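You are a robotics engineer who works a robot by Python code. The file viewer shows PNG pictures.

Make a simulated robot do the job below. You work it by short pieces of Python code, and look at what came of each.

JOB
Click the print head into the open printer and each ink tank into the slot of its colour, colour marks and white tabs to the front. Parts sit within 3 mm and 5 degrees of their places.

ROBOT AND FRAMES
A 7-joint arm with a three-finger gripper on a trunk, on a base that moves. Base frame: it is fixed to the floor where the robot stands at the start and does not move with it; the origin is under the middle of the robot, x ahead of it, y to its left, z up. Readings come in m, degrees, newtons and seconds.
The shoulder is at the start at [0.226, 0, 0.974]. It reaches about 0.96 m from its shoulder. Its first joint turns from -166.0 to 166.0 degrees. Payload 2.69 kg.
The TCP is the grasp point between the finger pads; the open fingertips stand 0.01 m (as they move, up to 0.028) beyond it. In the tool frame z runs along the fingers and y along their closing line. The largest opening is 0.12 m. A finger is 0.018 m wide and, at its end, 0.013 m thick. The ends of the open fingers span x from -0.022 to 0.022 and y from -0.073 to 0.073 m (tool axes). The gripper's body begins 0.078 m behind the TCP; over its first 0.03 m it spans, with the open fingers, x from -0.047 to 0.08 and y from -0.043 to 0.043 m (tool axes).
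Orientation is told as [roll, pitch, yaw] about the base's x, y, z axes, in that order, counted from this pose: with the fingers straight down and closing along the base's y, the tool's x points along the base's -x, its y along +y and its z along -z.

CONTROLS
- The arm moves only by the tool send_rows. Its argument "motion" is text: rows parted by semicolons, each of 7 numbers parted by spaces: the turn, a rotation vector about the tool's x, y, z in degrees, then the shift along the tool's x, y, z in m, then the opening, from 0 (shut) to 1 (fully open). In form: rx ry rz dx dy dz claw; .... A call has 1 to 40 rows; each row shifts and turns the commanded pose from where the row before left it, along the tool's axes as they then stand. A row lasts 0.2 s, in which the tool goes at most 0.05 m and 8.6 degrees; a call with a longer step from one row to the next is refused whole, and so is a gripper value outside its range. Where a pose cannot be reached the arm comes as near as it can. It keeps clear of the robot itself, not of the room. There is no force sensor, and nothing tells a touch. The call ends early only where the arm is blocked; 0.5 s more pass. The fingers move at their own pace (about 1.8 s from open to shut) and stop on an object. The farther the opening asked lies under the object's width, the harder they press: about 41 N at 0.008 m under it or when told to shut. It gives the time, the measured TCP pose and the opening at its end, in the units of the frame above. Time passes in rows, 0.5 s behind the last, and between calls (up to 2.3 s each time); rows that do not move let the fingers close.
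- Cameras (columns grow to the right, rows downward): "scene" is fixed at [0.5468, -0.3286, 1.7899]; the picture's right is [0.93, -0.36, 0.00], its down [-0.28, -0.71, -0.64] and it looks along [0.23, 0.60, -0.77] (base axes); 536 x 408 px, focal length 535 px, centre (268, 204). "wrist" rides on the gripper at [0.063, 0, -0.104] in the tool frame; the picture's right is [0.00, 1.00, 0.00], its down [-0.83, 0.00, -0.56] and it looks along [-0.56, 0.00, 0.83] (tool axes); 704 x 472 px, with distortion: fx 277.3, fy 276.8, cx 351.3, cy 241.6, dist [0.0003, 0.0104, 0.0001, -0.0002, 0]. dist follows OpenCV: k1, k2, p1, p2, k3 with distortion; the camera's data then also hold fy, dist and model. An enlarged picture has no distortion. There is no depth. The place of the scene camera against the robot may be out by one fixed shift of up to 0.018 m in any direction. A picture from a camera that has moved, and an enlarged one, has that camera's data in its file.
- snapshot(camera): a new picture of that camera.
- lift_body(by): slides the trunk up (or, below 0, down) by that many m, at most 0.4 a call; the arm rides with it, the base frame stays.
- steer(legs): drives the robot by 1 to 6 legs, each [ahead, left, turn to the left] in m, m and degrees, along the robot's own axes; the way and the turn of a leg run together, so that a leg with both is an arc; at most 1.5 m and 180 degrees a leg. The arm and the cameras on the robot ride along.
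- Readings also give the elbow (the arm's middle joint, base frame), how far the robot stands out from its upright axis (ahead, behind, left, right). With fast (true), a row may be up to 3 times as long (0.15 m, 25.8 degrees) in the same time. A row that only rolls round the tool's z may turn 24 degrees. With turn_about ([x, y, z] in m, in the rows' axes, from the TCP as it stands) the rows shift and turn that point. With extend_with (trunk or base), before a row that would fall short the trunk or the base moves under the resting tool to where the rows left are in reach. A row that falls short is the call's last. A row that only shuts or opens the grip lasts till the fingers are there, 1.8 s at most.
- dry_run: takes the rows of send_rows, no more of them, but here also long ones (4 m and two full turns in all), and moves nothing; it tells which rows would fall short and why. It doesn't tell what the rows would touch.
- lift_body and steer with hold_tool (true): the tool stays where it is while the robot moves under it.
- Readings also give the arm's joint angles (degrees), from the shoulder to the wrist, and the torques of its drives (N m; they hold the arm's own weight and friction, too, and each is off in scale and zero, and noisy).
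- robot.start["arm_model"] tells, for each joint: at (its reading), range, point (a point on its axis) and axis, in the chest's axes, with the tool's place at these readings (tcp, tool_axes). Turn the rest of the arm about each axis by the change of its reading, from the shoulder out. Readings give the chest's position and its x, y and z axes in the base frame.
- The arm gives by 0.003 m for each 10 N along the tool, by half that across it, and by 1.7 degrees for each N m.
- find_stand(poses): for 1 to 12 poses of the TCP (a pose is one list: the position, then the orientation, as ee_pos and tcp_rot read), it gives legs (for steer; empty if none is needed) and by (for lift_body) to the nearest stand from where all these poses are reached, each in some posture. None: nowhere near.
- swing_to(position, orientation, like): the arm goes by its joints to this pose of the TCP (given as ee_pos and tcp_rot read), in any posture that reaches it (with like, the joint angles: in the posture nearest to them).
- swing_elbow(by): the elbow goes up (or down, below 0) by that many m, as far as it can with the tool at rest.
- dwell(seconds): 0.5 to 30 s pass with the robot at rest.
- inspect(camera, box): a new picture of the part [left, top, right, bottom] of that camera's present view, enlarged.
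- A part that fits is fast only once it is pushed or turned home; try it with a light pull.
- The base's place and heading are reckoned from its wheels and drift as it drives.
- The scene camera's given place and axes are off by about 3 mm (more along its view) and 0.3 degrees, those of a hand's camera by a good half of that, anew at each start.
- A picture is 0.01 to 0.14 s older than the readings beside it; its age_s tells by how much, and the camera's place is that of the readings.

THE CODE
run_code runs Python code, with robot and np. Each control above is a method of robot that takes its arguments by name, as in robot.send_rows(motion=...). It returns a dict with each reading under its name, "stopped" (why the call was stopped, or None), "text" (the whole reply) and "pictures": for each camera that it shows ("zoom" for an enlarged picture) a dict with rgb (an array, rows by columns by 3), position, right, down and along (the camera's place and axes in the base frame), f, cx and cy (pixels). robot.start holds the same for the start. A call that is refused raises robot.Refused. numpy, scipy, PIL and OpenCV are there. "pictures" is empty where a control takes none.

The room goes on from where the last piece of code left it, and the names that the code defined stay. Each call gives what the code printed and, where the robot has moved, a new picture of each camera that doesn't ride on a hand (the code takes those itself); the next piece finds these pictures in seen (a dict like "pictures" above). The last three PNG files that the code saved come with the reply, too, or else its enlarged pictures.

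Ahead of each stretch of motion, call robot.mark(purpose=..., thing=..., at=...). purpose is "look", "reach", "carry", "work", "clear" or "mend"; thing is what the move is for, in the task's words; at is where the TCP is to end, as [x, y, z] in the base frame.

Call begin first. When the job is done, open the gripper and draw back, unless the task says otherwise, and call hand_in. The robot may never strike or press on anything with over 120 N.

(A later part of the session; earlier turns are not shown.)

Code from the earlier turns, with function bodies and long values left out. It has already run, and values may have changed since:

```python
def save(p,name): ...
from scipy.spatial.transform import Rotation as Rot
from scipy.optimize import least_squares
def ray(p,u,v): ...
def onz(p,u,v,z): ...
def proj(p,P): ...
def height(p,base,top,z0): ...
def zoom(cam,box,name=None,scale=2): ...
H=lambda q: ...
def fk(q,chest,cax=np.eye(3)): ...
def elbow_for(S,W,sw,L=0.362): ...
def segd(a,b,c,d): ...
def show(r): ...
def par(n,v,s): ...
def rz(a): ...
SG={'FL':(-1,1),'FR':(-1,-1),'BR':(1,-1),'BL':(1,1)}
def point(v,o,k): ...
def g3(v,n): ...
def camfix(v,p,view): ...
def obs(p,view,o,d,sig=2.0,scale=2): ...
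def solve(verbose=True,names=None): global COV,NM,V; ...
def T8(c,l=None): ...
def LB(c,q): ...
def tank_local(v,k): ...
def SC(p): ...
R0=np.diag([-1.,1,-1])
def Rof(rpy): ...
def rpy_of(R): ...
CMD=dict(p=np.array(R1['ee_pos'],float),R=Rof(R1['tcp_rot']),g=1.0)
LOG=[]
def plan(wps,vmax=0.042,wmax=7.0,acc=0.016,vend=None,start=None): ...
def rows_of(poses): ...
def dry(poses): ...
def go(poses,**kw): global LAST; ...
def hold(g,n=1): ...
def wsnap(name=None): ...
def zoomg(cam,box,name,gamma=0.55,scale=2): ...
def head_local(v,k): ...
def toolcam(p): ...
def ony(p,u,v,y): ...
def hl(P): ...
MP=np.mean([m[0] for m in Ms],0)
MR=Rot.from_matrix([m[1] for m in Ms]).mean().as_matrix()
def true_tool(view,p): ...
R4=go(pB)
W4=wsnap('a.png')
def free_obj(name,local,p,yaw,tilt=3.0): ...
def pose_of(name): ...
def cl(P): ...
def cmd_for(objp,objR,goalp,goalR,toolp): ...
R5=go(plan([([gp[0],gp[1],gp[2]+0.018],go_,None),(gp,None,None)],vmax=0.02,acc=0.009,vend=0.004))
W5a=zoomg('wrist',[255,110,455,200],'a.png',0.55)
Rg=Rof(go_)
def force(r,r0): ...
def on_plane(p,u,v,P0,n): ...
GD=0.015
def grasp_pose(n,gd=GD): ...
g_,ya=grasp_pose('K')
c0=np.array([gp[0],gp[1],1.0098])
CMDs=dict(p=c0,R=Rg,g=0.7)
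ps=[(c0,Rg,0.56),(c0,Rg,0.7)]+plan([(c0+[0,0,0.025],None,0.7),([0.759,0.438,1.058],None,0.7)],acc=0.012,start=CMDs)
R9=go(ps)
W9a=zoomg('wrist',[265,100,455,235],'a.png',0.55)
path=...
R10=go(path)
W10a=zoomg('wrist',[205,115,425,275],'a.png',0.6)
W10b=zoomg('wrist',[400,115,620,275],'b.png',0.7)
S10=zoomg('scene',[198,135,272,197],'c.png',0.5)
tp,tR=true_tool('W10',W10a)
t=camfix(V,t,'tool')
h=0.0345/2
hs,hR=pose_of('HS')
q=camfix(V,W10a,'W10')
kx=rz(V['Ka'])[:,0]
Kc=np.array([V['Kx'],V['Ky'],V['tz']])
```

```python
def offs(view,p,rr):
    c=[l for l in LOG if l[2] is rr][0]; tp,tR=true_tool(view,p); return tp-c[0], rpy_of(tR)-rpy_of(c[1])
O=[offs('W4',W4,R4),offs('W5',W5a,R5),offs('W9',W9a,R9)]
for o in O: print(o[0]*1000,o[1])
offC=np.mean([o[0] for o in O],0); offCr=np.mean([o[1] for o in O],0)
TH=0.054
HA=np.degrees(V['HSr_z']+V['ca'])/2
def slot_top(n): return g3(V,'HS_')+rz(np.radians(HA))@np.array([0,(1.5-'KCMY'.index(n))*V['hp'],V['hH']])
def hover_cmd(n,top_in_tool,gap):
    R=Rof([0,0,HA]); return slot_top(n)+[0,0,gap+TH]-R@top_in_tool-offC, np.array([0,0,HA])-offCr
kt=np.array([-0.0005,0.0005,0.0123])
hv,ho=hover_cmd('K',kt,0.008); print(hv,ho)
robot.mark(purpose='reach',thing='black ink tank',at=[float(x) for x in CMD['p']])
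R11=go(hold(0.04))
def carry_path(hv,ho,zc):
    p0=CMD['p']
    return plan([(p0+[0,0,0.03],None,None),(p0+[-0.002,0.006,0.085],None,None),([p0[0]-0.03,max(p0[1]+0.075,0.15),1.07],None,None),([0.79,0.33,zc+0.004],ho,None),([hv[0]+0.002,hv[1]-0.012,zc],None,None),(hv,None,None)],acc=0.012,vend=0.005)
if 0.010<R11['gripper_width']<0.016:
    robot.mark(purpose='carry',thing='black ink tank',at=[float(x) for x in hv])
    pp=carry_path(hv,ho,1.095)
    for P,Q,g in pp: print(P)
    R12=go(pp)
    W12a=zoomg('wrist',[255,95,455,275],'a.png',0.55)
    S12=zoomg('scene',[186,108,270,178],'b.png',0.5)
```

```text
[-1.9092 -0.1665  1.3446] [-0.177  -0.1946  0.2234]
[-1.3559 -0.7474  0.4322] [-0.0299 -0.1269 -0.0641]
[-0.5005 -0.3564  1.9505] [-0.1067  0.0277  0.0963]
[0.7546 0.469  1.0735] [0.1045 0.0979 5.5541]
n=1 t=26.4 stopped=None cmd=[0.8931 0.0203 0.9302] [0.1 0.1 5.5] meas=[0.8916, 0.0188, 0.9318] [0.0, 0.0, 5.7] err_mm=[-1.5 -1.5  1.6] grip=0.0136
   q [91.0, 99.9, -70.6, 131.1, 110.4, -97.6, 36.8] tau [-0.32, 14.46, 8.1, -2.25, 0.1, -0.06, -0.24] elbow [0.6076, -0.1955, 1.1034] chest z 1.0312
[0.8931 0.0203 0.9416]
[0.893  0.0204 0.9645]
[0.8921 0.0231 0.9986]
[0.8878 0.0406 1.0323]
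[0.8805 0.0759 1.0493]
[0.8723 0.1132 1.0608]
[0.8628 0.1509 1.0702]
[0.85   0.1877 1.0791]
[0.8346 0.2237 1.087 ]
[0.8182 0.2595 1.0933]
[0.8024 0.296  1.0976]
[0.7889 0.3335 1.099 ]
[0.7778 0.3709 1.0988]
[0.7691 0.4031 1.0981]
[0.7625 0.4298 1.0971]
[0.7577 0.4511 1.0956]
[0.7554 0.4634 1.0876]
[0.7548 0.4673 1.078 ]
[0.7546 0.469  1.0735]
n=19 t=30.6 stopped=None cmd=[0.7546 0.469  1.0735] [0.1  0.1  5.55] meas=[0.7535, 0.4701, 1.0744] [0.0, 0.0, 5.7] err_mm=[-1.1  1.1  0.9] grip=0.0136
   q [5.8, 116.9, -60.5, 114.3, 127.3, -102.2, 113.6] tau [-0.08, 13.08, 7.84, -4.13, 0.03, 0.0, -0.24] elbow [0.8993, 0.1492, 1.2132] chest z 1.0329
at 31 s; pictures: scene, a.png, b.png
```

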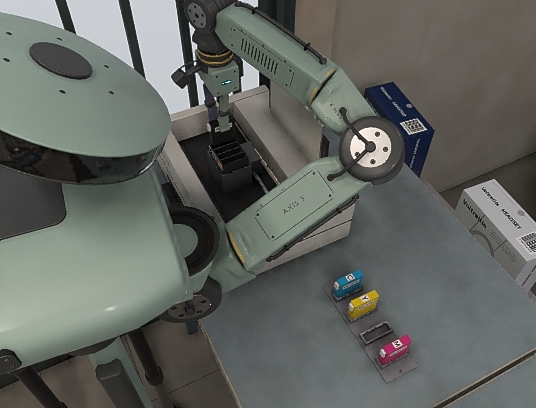

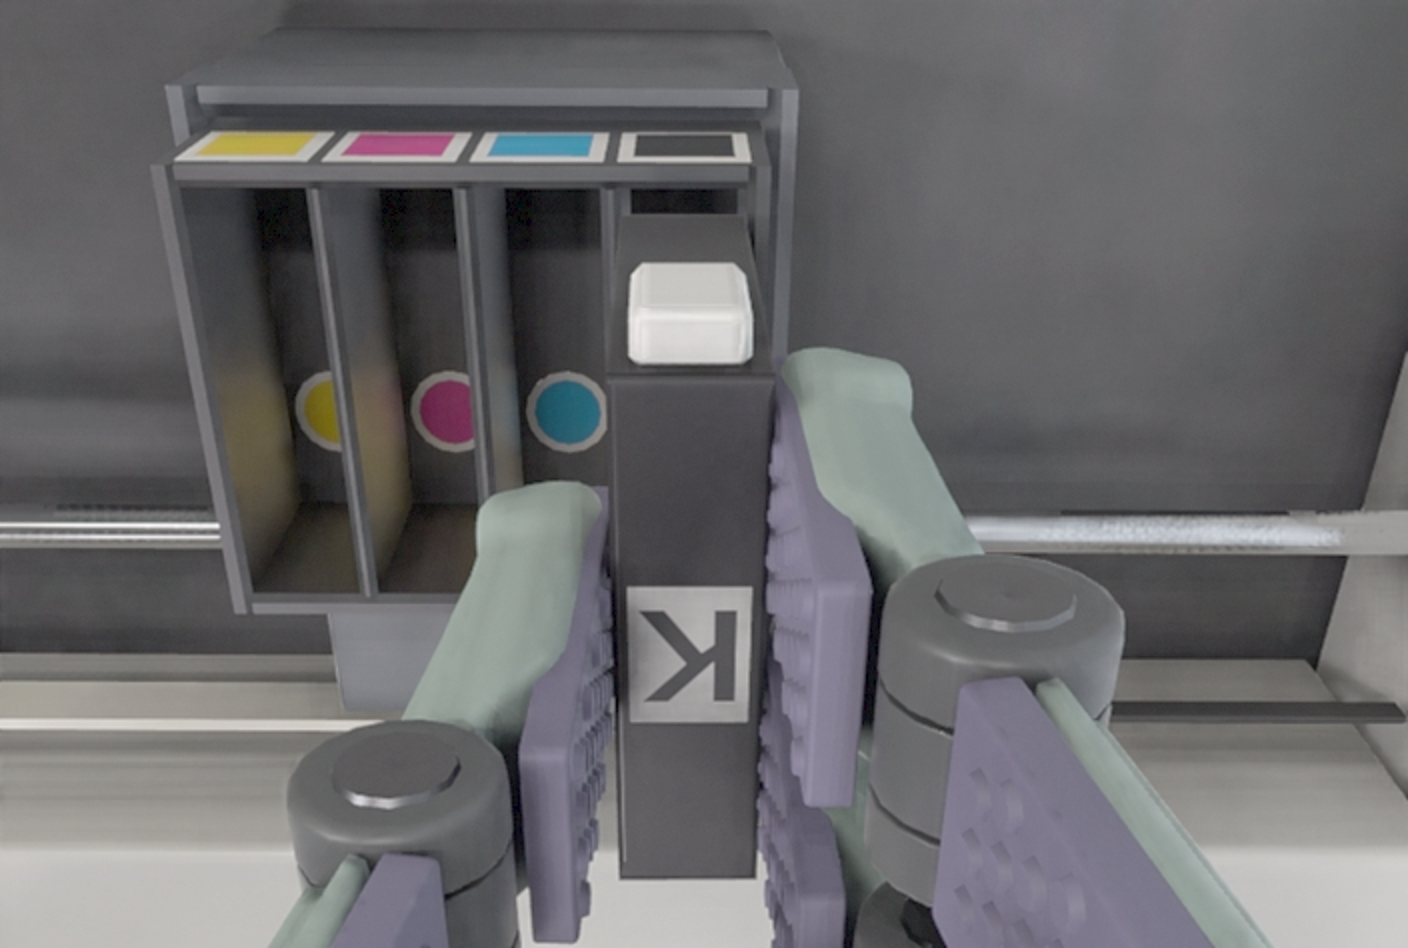

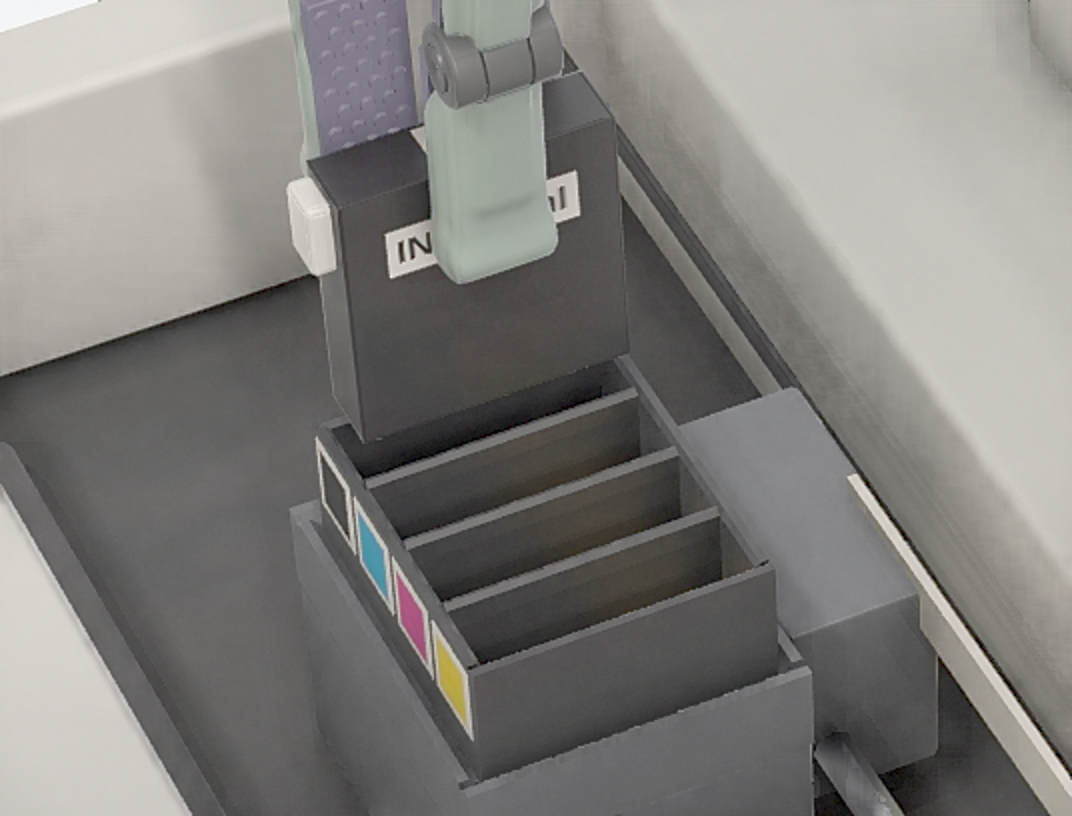

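```python
par('tH',0.054,0.01)
_tl=tank_local
def tank_local(v,k):
    if k[0]=='b': s=SG[k[1:]]; return np.array([s[0]*v['tL']/2,s[1]*v['tW']/2,-v['tH']])
    return _tl(v,k)
free_obj('T12',lambda v,k:tank_local(v,k),[0.754,0.469,1.062],5.6)
obs(W12a,'W12','T12',{**T8([(773,376),(609,375),(620,879),(756,879)],[(752,588),(628,588),(630,723),(748,723)]),'bFL':(746,215),'bFR':(622,214)},sig=2)
obs(W12a,'W12','HS',{**LB('K',[(751,163),(618,163),(624,133),(746,133)]),**LB('C',[(603,162),(471,162),(487,132),(609,132)]),**LB('M',[(456,162),(322,162),(349,132),(472,132)]),**LB('Y',[(308,161),(174,161),(211,131),(335,131)]),'tFR':(151,166),'tFL':(772,167),'tBR':(234,614),'oC':(568,412)},sig=2)
obs(W12a,'W12','c',dict(FR=(165,86),FL=(798,90)),sig=2)
obs(S12,'s','T12',{'FL':(307,162),'FR':(340,209),'BR':(615,118),'BL':(582,71),'bFR':(364,442),'bBR':(628,352),'bFL':(332,395)},sig=2)
obs(S12,'s','HS',{'tFL':(315,428),'tFR':(472,675),'tBR':(775,568)},sig=2)
solve(names=['tH','tL','tW','T12','HS','W12'])
def report(name,n,view,p):
    tp_,tR_=pose_of(name); b=tp_+tR_@np.array([0,0,-V['tH']]); Rh=rz(np.radians(HA))
    print('bottom - slot mouth (head axes, mm)',Rh.T@(b-slot_top(n))*1000,' rpy',np.degrees(g3(V,name+'r_'))-[0,0,HA])
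    tp,tR=true_tool(view,p); print('top in tool',tR.T@(tp_-tp)*1000,'tool rpy',rpy_of(tR),'off',(tp-CMD['p'])*1000)
    return b,tR_,tp
HA=np.degrees(V['HSr_z']); print(HA)
b,bR,tp=report('T12','K','W12',W12a)
```

```text
s c {'FR': (np.float64(0.7), np.float64(2.2))}
s HS {'tFL': (np.float64(-2.0), np.float64(-3.2))}
rms 0.48
tL=52.0±0.1  tW=13.9±0.1  HS_x=756.4±0.7  HS_y=443.5±0.8  HS_z=960.2±1.6  HSr_x=-0.12°±0.15  HSr_y=0.27°±0.15  HSr_z=5.68°±0.11  tH=54.1±0.4  T12_x=754.9±0.7  T12_y=469.8±0.8  T12_z=1062.0±1.5  T12r_x=-0.60°±0.23  T12r_y=0.30°±0.18  T12r_z=5.71°±0.22  W12_x=0.1±0.4  W12r_x=-0.03°±0.09  W12_y=-0.7±0.4  W12r_y=-0.00°±0.08  W12_z=-0.0±0.4  W12r_z=0.07°±0.08
5.678379277604025
bottom - slot mouth (head axes, mm) [0.7956 0.0532 7.5341]  rpy [-0.5967  0.297   0.0286]
top in tool [-0.8798  0.5586 11.9282] tool rpy [ 0.0155 -0.0639  5.6591] off [-0.5037  0.1758  0.3889]
at 31 s; pictures: none, as the robot has not moved
```

```python
def aligned(n,b,bR,tp,k=0.5):
    "commanded pose with the tank's foot at the slot's mouth"
    Rh=rz(np.radians(HA)); e=Rot.from_matrix(Rh.T@bR).as_rotvec(); goalR=Rh@Rot.from_rotvec(e*np.array([1-k,1-k,0])).as_matrix()
    return cmd_for(b,bR,slot_top(n),goalR,tp)
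mp,mo=aligned('K',b,bR,tp); Rm=Rof(mo); print(mp,mo)
robot.mark(purpose='work',thing='black ink tank',at=[float(mp[0]),float(mp[1]),float(mp[2]-0.032)])
R13=go([(mp+[0,0,dz],Rm,0.04) for dz in (0.004,0.0,-0.004,-0.010,-0.016)]); print(force(R13,R12))
if R13['ee_pos'][2]-CMD['p'][2]<0.004:
    R14=go([(mp+[0,0,dz],Rm,0.04) for dz in (-0.023,-0.029,-0.034,-0.038,-0.042)]); print(force(R14,R12))
    print('depth reached',(mp[2]-(R14['ee_pos'][2]-0.0009))*1000)
W14a=zoomg('wrist',[255,95,455,275],'a.png',0.55)
S14=zoomg('scene',[186,118,270,188],'b.png',0.5)
```

```text
[0.7536 0.4685 1.066 ] [ 0.4031 -0.05    5.5239]
n=5 t=32.0 stopped=None cmd=[0.7536 0.4685 1.05  ] [ 0.4  -0.05  5.52] meas=[0.752, 0.4686, 1.0526] [0.4, -0.3, 5.7] err_mm=[-1.6  0.1  2.6] grip=0.0136
   q [6.3, 115.4, -62.1, 117.5, 125.3, -99.9, 114.5] tau [-0.96, 12.69, 6.98, -3.09, 0.98, -0.34, -0.23] elbow [0.9031, 0.1497, 1.203] chest z 1.0329
[-2.7 -1.4 -3.1]
n=5 t=33.2 stopped=None cmd=[0.7536 0.4685 1.024 ] [ 0.4  -0.05  5.52] meas=[0.7528, 0.4677, 1.0367] [0.8, -0.5, 5.5] err_mm=[-0.8 -0.8 12.7] grip=0.0136
   q [6.5, 114.1, -63.4, 119.5, 123.6, -98.4, 115.2] tau [-2.01, 8.88, -0.11, 3.28, 1.54, 1.12, -0.14] elbow [0.9049, 0.1488, 1.1963] chest z 1.0345
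[ -7.1   0.1 -30.1]
depth reached 30.200873314206955
at 33 s; pictures: scene, a.png, b.png
```

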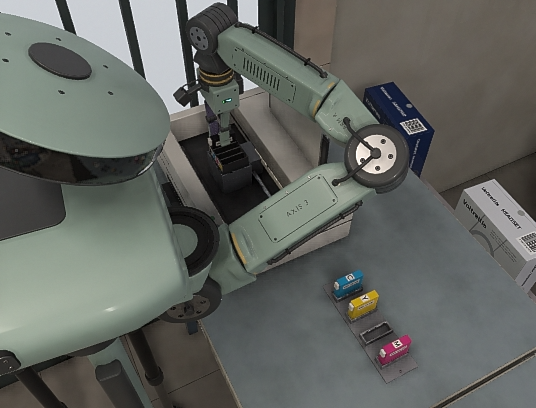

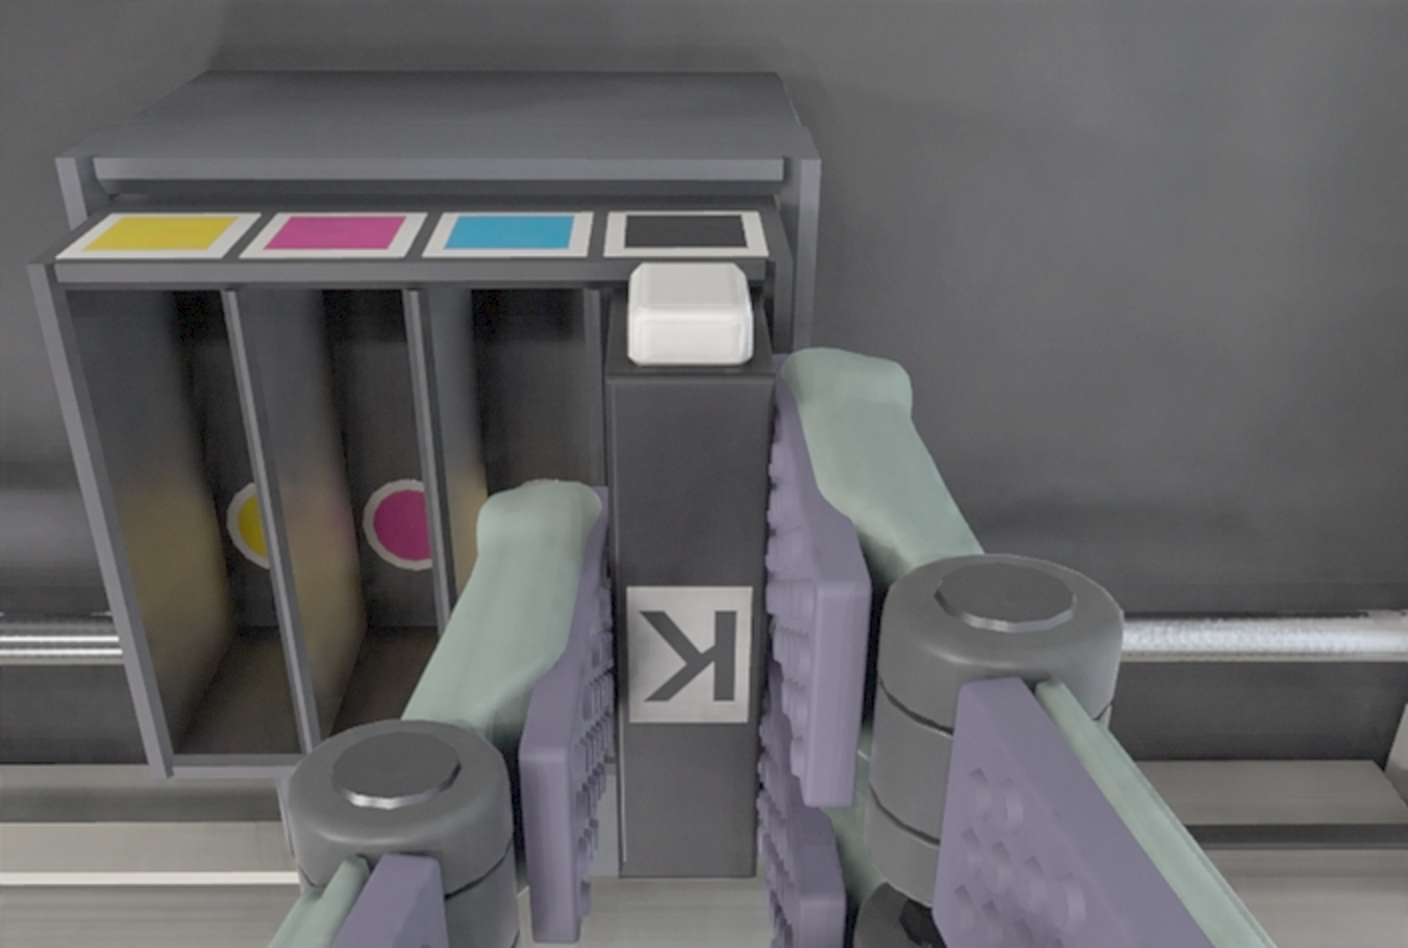

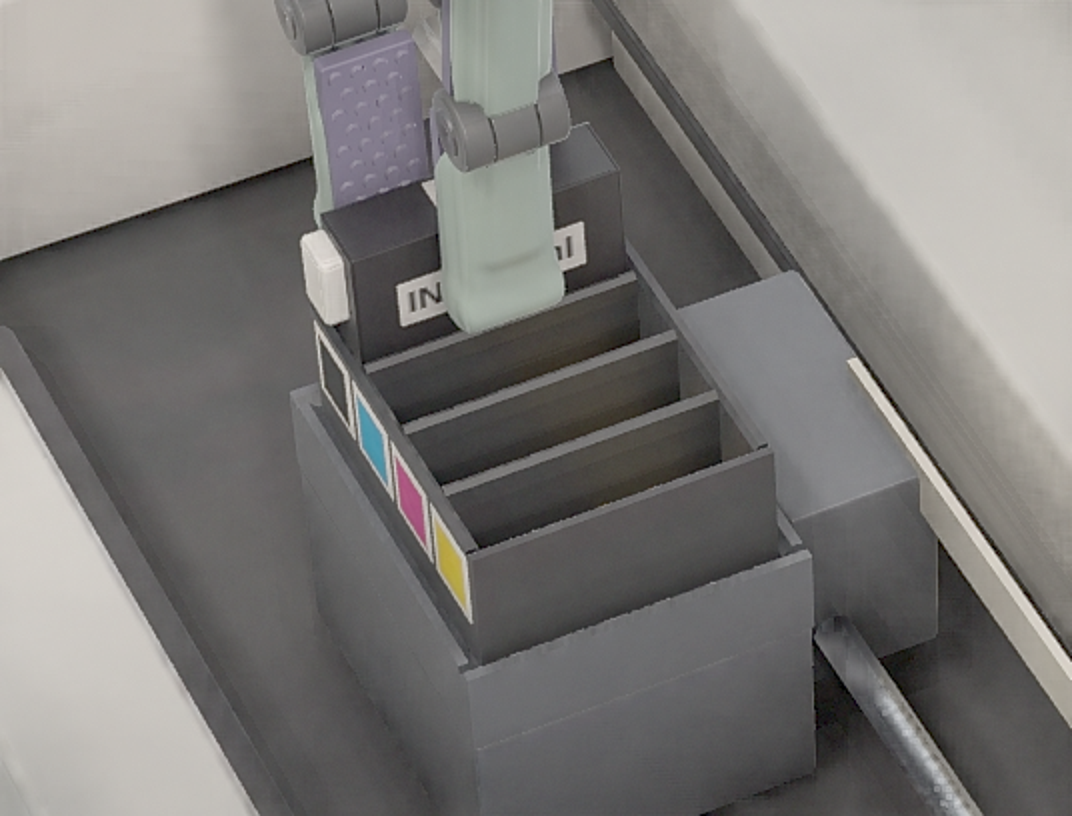

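```python
free_obj('T14',lambda v,k:tank_local(v,k),[0.754,0.469,1.024],5.6)
obs(W14a,'W14','T14',T8([(773,376),(609,375),(620,878),(756,878)],[(752,588),(628,588),(630,723),(748,723)]),sig=2)
obs(W14a,'W14','HS',{**LB('K',[(768,256),(604,256),(609,211),(758,211)]),**LB('C',[(586,256),(422,257),(443,212),(593,212)]),**LB('M',[(404,257),(239,258),(277,213),(427,212)]),**LB('Y',[(221,258),(56,258),(110,214),(261,213)]),'tFR':(28,265),'tBR':(153,778)},sig=2)
obs(W14a,'W14','c',dict(FR=(55,158),FL=(821,160)),sig=2)
obs(S14,'s','T14',{'FL':(320,215),'FR':(352,260),'BR':(620,169),'BL':(587,123)},sig=2)
solve(names=['T14','W14'])
report('T14','K','W14',W14a)
zc=R14['ee_pos'][2]-0.0015
robot.mark(purpose='work',thing='black ink tank',at=[float(mp[0]),float(mp[1]),float(zc)])
R15=go([(np.array([mp[0],mp[1],zc+dz]),Rm,0.04) for dz in (-0.005,0.0,0.003)]); print(force(R15,R12))
S15=zoomg('scene',[186,118,270,188],'b.png',0.5)
```

```text
s c {'FR': (np.float64(0.7), np.float64(2.2))}
s HS {'tFL': (np.float64(-2.1), np.float64(-3.1))}
rms 0.48
T14_x=753.7±0.7  T14_y=469.3±0.8  T14_z=1023.8±1.5  T14r_x=-0.20°±1.07  T14r_y=-0.15°±0.42  T14r_z=5.56°±0.24  W14_x=0.1±0.3  W14r_x=0.00°±0.09  W14_y=0.1±0.4  W14r_y=0.01°±0.09  W14_z=0.4±0.3  W14r_z=0.03°±0.08
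bottom - slot mouth (head axes, mm) [  0.04   -0.043 -30.53 ]  rpy [-0.2033 -0.1543 -0.1219]
top in tool [-0.8087  0.6572 11.915 ] tool rpy [ 0.7315 -0.529   5.5514] off [-0.7459 -0.1664 11.7493]
n=3 t=34.1 stopped=None cmd=[0.7536 0.4685 1.0382] [ 0.4  -0.05  5.52] meas=[0.753, 0.4678, 1.0372] [0.5, -0.3, 5.6] err_mm=[-0.6 -0.7 -1. ] grip=0.0136
   q [6.4, 114.2, -63.2, 119.3, 123.9, -98.7, 115.2] tau [-1.14, 14.85, 10.35, -4.74, 0.98, 0.08, -0.21] elbow [0.9066, 0.1468, 1.1945] chest z 1.0333
[-3.7 -1.6  8.2]
at 34 s; pictures: scene, b.png
```

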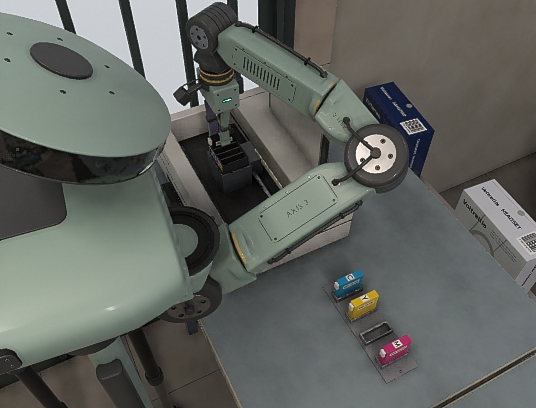

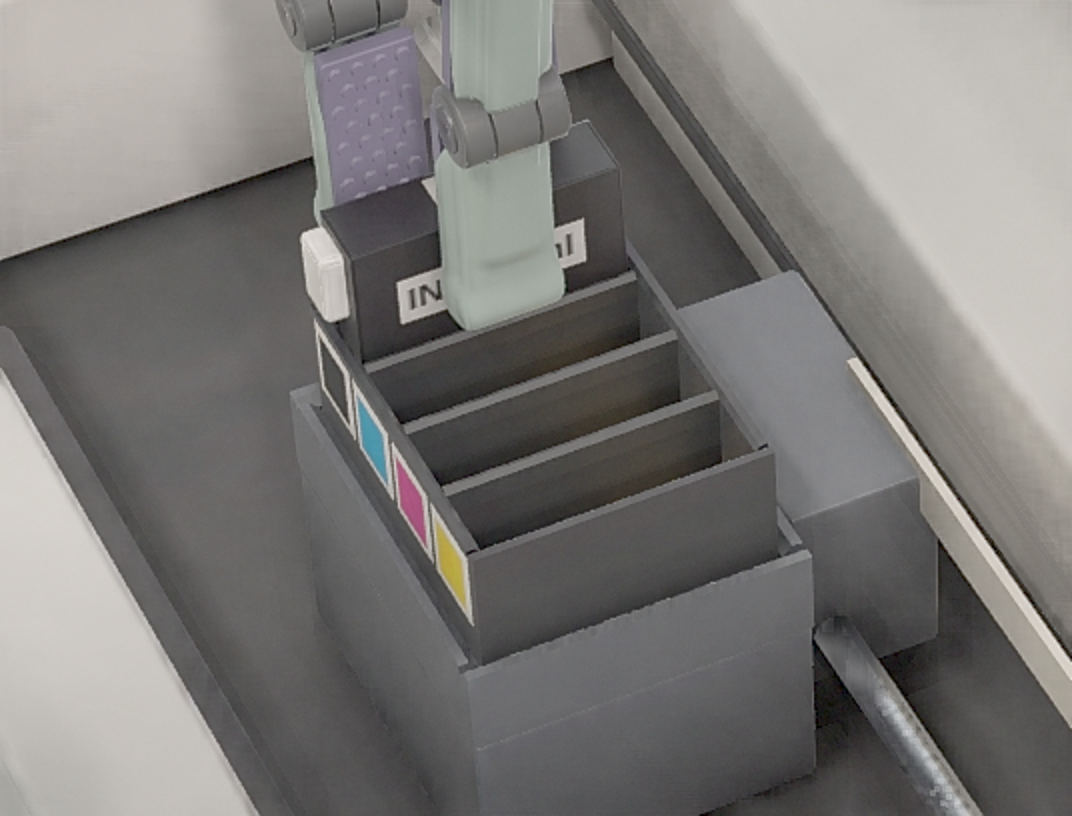

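```python
tp10,_=true_tool('W10',W10a); offR=tp10-[l for l in LOG if l[2] is R10][0][0]; print(offR*1000)
def grasp_pose(n,gd=GD):
    a=V[n+'a']; return np.array([V[n+'x'],V[n+'y'],V['tz']-gd+0.0271])+rz(a)@np.array([0,-0.0005,0])-offR, np.degrees(a)-0.15
def release_and_rise(z_neutral,thing,open_to=0.22):
    c=np.array([CMD['p'][0],CMD['p'][1],z_neutral]); R=CMD['R'].copy(); top=np.array([c[0]+0.001,c[1]-0.003,1.068])
    robot.mark(purpose='clear',thing=thing,at=[float(x) for x in top])
    return go([(c,R,0.08),(c,R,open_to)]+plan([(c+[0,0,0.018],None,open_to),(top,None,open_to+0.02)],acc=0.012,start=dict(p=c,R=R,g=open_to)))
def reach_tank(n,thing,gd=GD):
    g_,ya=grasp_pose(n,gd); robot.mark(purpose='reach',thing=thing,at=[float(x) for x in g_])
    ymid=max(g_[1]+0.085,0.15)
    path=plan([([0.785,0.35,1.074],None,0.26),([g_[0]-0.03,ymid,1.055],[0.1,0.1,ya],0.28),([g_[0]-0.001,g_[1]+0.003,0.99],None,0.28),([g_[0],g_[1],0.96],None,0.28),(g_,None,0.28)],acc=0.013,vend=0.005)
    return go(path)
R16=release_and_rise(zc+0.0005,'black ink tank')
S16=zoomg('scene',[186,118,270,188],'b.png',0.5)
R17=reach_tank('M','magenta ink tank')
W17a=zoomg('wrist',[255,115,455,275],'a.png',0.6)
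```

```text
[-0.7029 -1.1755 -0.0721]
n=5 t=35.9 stopped=None cmd=[0.7546 0.4655 1.068 ] [ 0.4  -0.05  5.52] meas=[0.7539, 0.4657, 1.0693] [0.4, -0.3, 5.6] err_mm=[-0.7  0.2  1.3] grip=0.029
   q [6.2, 116.0, -60.3, 115.6, 126.5, -102.0, 114.2] tau [-0.64, 13.77, 7.3, -4.19, 0.02, -0.07, -0.19] elbow [0.9022, 0.1505, 1.2081] chest z 1.0337
n=19 t=40.1 stopped=None cmd=[ 0.8984 -0.0297  0.93  ] [0.1  0.1  5.31] meas=[0.8975, -0.0292, 0.931] [0.0, 0.0, 5.1] err_mm=[-0.9  0.5  1. ] grip=0.0327
   q [95.2, 99.6, -72.7, 126.6, 108.2, -97.7, 28.3] tau [-0.98, 14.67, 8.14, -2.29, 0.01, 0.03, -0.24] elbow [0.5817, -0.1958, 1.1049] chest z 1.0366
at 40 s; pictures: scene, b.png, a.png
```

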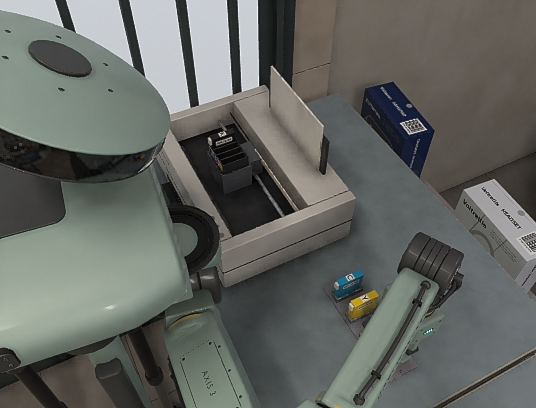

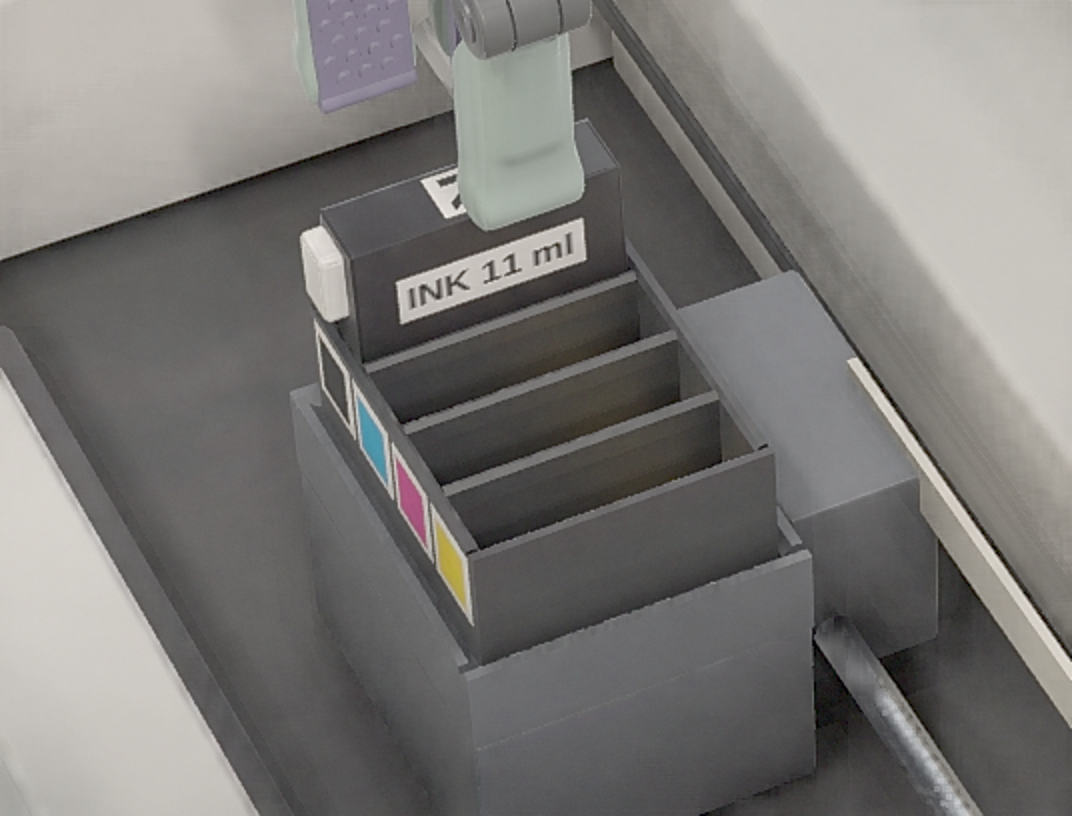

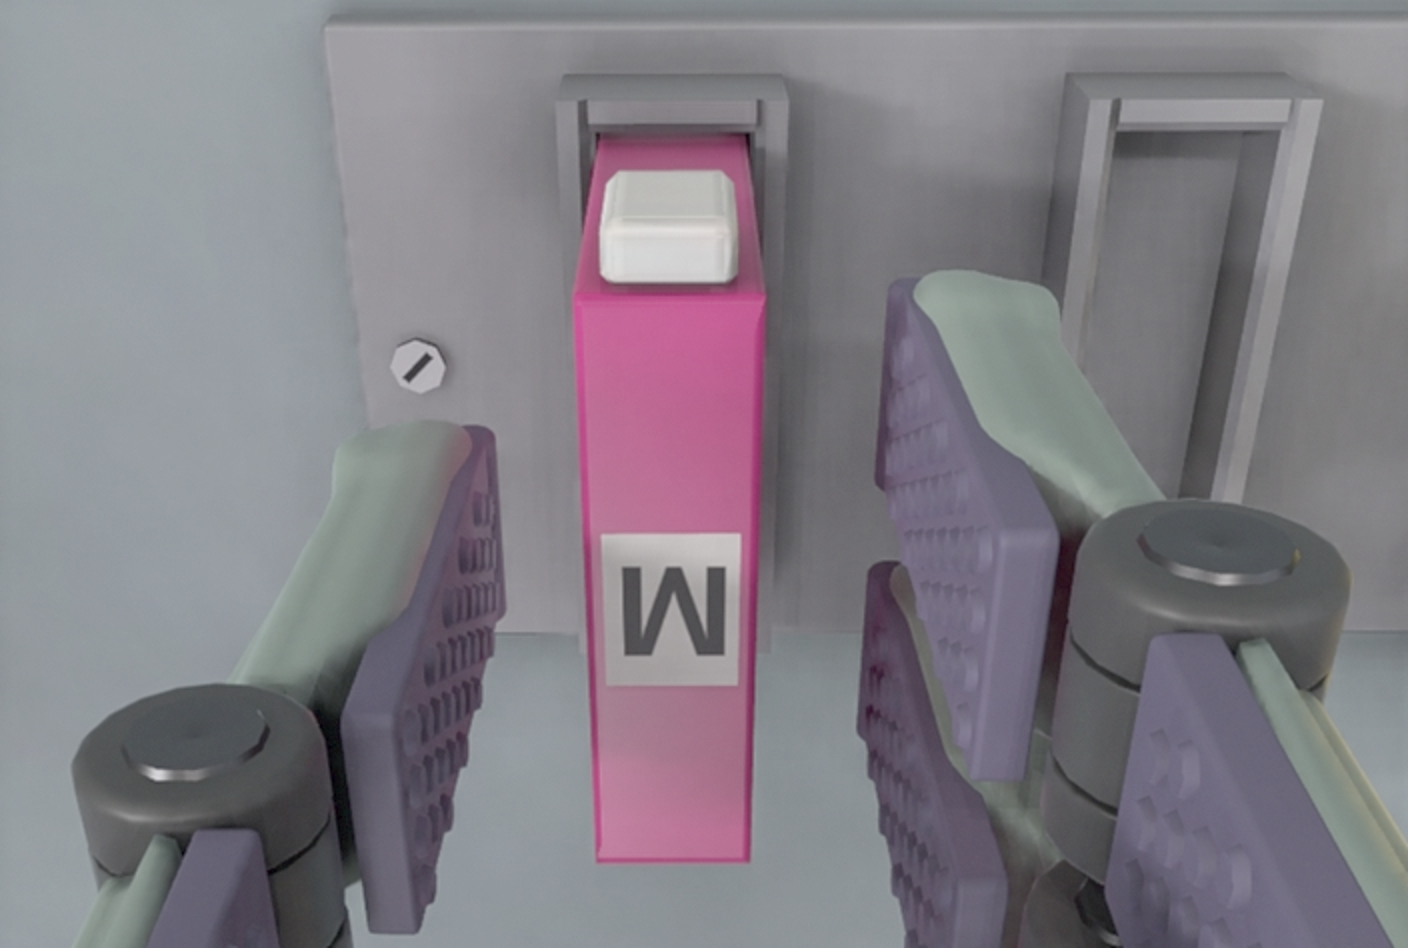

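```python
def in_tool(p,cs):
    "tank top centre in the tool frame from its label corners"
    t=dict(p); t.update(position=MP,right=MR[:,0],down=MR[:,1],along=MR[:,2]); t=camfix(V,t,'tool')
    ks=list(cs); uv=np.array([cs[k] for k in ks])/2
    def f(x): return (proj(t,[x[:3]+R0@rz(x[3])@tank_local(V,k) for k in ks])-uv).ravel()
    r=least_squares(f,[0,0,0.012,0],x_scale=[.001,.001,.001,.01]); return r.x[:3],np.degrees(r.x[3])
kt,ky=in_tool(W12a,T8([(773,376),(609,375),(620,879),(756,879)],[(752,588),(628,588),(630,723),(748,723)])); print('K held',kt*1000,ky)
mt,my=in_tool(W17a,T8([(766,295),(574,295),(597,863),(751,862)],[(741,534),(601,534),(606,686),(738,685)])); print('M',mt*1000,my)
mpK,moK=mp.copy(),np.array([0.35,0.05,5.55])
def grip_and_carry(n,thing,mt,my,zc=1.095,gap=0.008):
    d=CMD['R']@np.array([0,mt[1]-kt[1],0]); R=Rof(rpy_of(CMD['R'])+[0,0,(my-ky)]); p=CMD['p']+d
    robot.mark(purpose='reach',thing=thing,at=[float(x) for x in p])
    r=go([(p,R,0.2),(p,R,0.04)])
    if not 0.010<r['gripper_width']<0.016: return r,None
    dt=np.array([mt[0]-kt[0],0,mt[2]-kt[2]])
    hv=mpK+[0.0003,0,0]+slot_top(n)-slot_top('K')-Rof(moK)@dt+[0,0,gap]
    robot.mark(purpose='carry',thing=thing,at=[float(x) for x in hv])
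    p0=CMD['p']; zc=max(zc,hv[2]+0.012)
    pp=plan([(p0+[0,0,0.03],None,None),(p0+[-0.002,0.006,0.085],None,None),([p0[0]-0.03,max(p0[1]+0.06,0.15),1.075],None,None),([0.79,0.32,zc+0.004],moK,None),([hv[0]+0.002,hv[1]-0.012,zc],None,None),(hv,None,None)],acc=0.012,vend=0.005)
    return r,go(pp)
R18,R19=grip_and_carry('M','magenta ink tank',mt,my)
W19a=zoomg('wrist',[255,95,455,275],'a.png',0.55)
S19=zoomg('scene',[186,118,270,188],'b.png',0.5)
```

```text
K held [-1.0213  0.6517 12.2834] -0.01816752710717688
M [-0.411  -0.6371 12.6403] 0.32522403245572573
n=2 t=41.2 stopped=None cmd=[ 0.8985 -0.0309  0.93  ] [0.1  0.1  5.65] meas=[0.8969, -0.0303, 0.9323] [0.1, 0.0, 5.6] err_mm=[-1.6  0.6  2.3] grip=0.0141
   q [95.3, 99.4, -72.7, 126.6, 108.1, -97.8, 27.7] tau [-0.52, 15.25, 8.45, -1.94, 0.12, -0.09, -0.22] elbow [0.5796, -0.1976, 1.1063] chest z 1.0366
n=19 t=45.5 stopped=None cmd=[0.7579 0.4344 1.0744] [0.35 0.05 5.55] meas=[0.7564, 0.4347, 1.0745] [0.5, -0.1, 5.7] err_mm=[-1.5  0.3  0.1] grip=0.0141
   q [13.2, 117.3, -57.2, 118.9, 130.1, -101.2, 111.8] tau [-0.26, 12.04, 7.27, -4.54, 0.01, 0.04, -0.27] elbow [0.8937, 0.1097, 1.2147] chest z 1.0339
at 45 s; pictures: scene, a.png, b.png
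```

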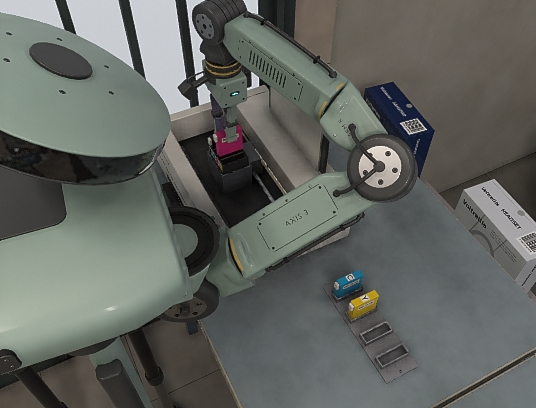

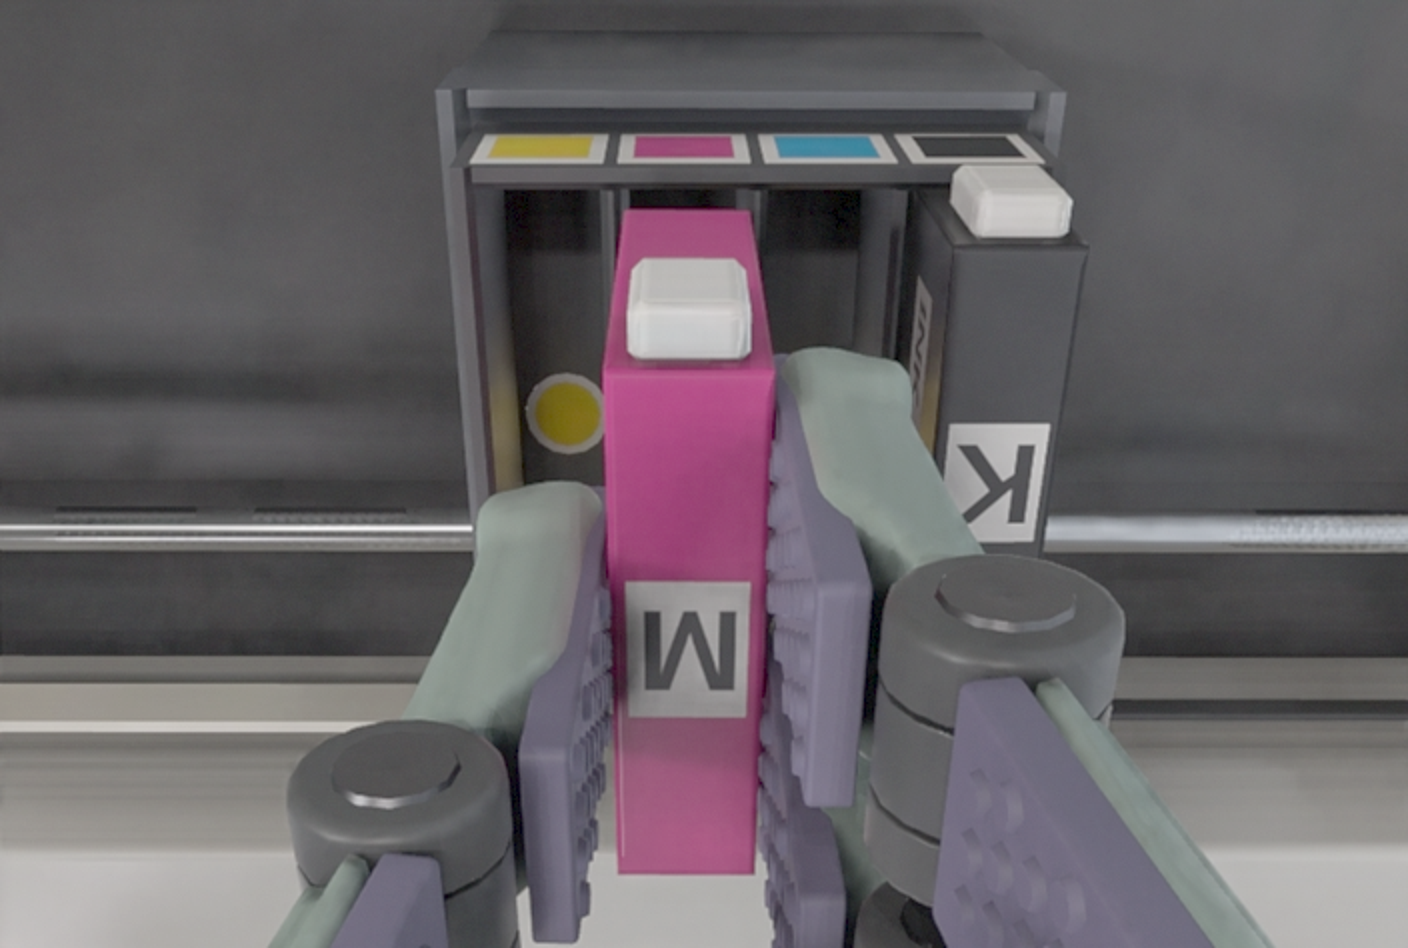

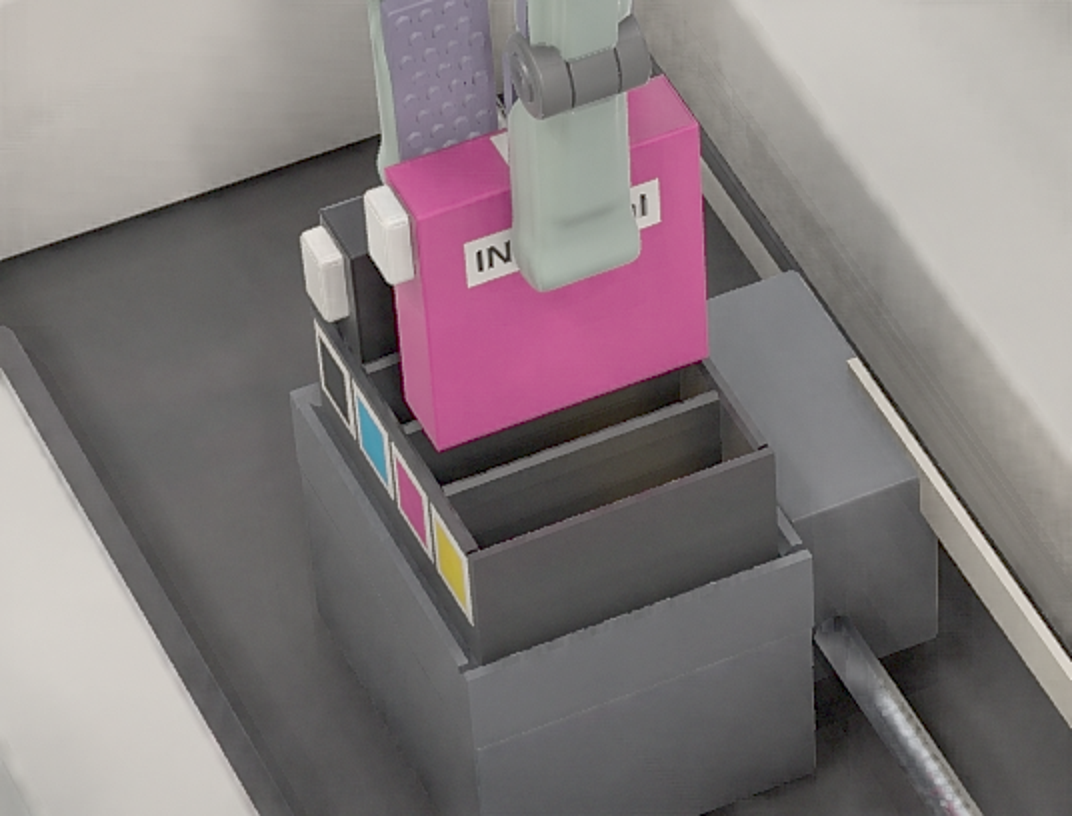

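```python
free_obj('T19',lambda v,k:tank_local(v,k),[0.757,0.435,1.062],5.6)
obs(W19a,'W19','T19',{**T8([(774,371),(606,370),(618,875),(756,875)],[(751,582),(626,582),(629,717),(747,717)]),'bFL':(750,211),'bFR':(623,210)},sig=2)
obs(W19a,'W19','HS',{**LB('K',[(1046,164),(912,164),(894,134),(1018,134)]),**LB('C',[(898,164),(764,164),(759,134),(882,134)]),**LB('M',[(751,164),(618,164),(622,134),(746,134)]),**LB('Y',[(603,164),(470,164),(486,134),(609,134)]),'tFR':(449,168),'oY':(566,414)},sig=2)
obs(W19a,'W19','c',dict(FR=(436,90),FL=(1066,93)),sig=2)
obs(S19,'s','T19',{'FL':(383,169),'FR':(418,218),'BR':(699,124),'BL':(663,75),'bFR':(439,451),'bBR':(708,357),'bFL':(405,402)},sig=2)
solve(names=['T19','W19'])
HA=np.degrees(V['HSr_z'])
b,bR,tp=report('T19','M','W19',W19a)
```

```text
s c {'FR': (np.float64(0.8), np.float64(2.2))}
s HS {'tFL': (np.float64(-2.2), np.float64(-3.1))}
rms 0.47
T19_x=757.7±0.7  T19_y=435.1±0.8  T19_z=1061.9±1.5  T19r_x=0.03°±0.22  T19r_y=0.26°±0.18  T19r_z=5.64°±0.20  W19_x=-0.5±0.3  W19r_x=-0.03°±0.09  W19_y=-0.2±0.4  W19r_y=0.04°±0.08  W19_z=-0.7±0.4  W19r_z=-0.00°±0.08
bottom - slot mouth (head axes, mm) [0.2898 0.2162 7.1744]  rpy [ 0.0326  0.2648 -0.0419]
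top in tool [-0.4233  0.4229 12.3854] tool rpy [ 0.3652 -0.0379  5.6507] off [-0.5928  0.1697 -0.0388]
at 45 s; pictures: none, as the robot has not moved
```

```python
mp,mo=aligned('M',b,bR,tp); Rm=Rof(mo); print(mp,mo)
robot.mark(purpose='work',thing='magenta ink tank',at=[float(mp[0]),float(mp[1]),float(mp[2]-0.0305)])
R20=go([(mp+[0,0,dz],Rm,0.04) for dz in (0.004,0.0,-0.005,-0.011,-0.017)]); print(force(R20,R19))
if R20['ee_pos'][2]-CMD['p'][2]<0.004:
    R21=go([(mp+[0,0,dz],Rm,0.04) for dz in (-0.024,-0.030,-0.035,-0.039,-0.042)]); print(force(R21,R19))
    dep=(mp[2]-(R21['ee_pos'][2]-0.0007))*1000; print('depth reached',dep)
    S21=zoomg('scene',[186,118,270,188],'a.png',0.5)
    if dep>28.5:
        zc=mp[2]-0.0305
        R22=go([(np.array([mp[0],mp[1],zc+dz]),Rm,0.04) for dz in (-0.005,0.0,0.0028)]); print(force(R22,R19))
        S22=zoomg('scene',[186,118,270,188],'b.png',0.5)
```

```text
[0.7575 0.4342 1.0672] [ 0.3337 -0.0827  5.5917]
n=5 t=46.9 stopped=None cmd=[0.7575 0.4342 1.0502] [ 0.33 -0.08  5.59] meas=[0.756, 0.4337, 1.0518] [0.4, -0.2, 5.7] err_mm=[-1.5 -0.5  1.6] grip=0.0141
   q [13.4, 115.9, -59.2, 121.8, 128.1, -99.0, 112.5] tau [-0.63, 11.94, 6.61, -4.41, 0.34, 0.05, -0.23] elbow [0.8986, 0.1092, 1.2062] chest z 1.0339
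[-0.5  0.5 -1.9]
n=5 t=48.0 stopped=None cmd=[0.7575 0.4342 1.0252] [ 0.33 -0.08  5.59] meas=[0.7564, 0.4337, 1.036] [0.7, -0.3, 5.5] err_mm=[-1.1 -0.5 10.8] grip=0.0141
   q [13.5, 114.8, -60.7, 123.6, 126.5, -97.5, 113.0] tau [-1.39, 9.41, 0.19, 1.76, 0.52, 0.62, -0.18] elbow [0.9028, 0.1098, 1.2017] chest z 1.0341
[ -3.5   1.  -27. ]
depth reached 31.886214637912413
n=3 t=48.8 stopped=None cmd=[0.7575 0.4342 1.0395] [ 0.33 -0.08  5.59] meas=[0.7564, 0.434, 1.0364] [0.3, -0.1, 5.5] err_mm=[-1.1 -0.2 -3.1] grip=0.0141
   q [13.3, 115.0, -60.5, 123.4, 126.9, -97.8, 113.1] tau [-1.58, 13.94, 9.74, -5.94, 0.61, 0.24, -0.2] elbow [0.901, 0.1095, 1.2001] chest z 1.0326
[-3.3  0.4  8.8]
at 49 s; pictures: scene, a.png, b.png
```

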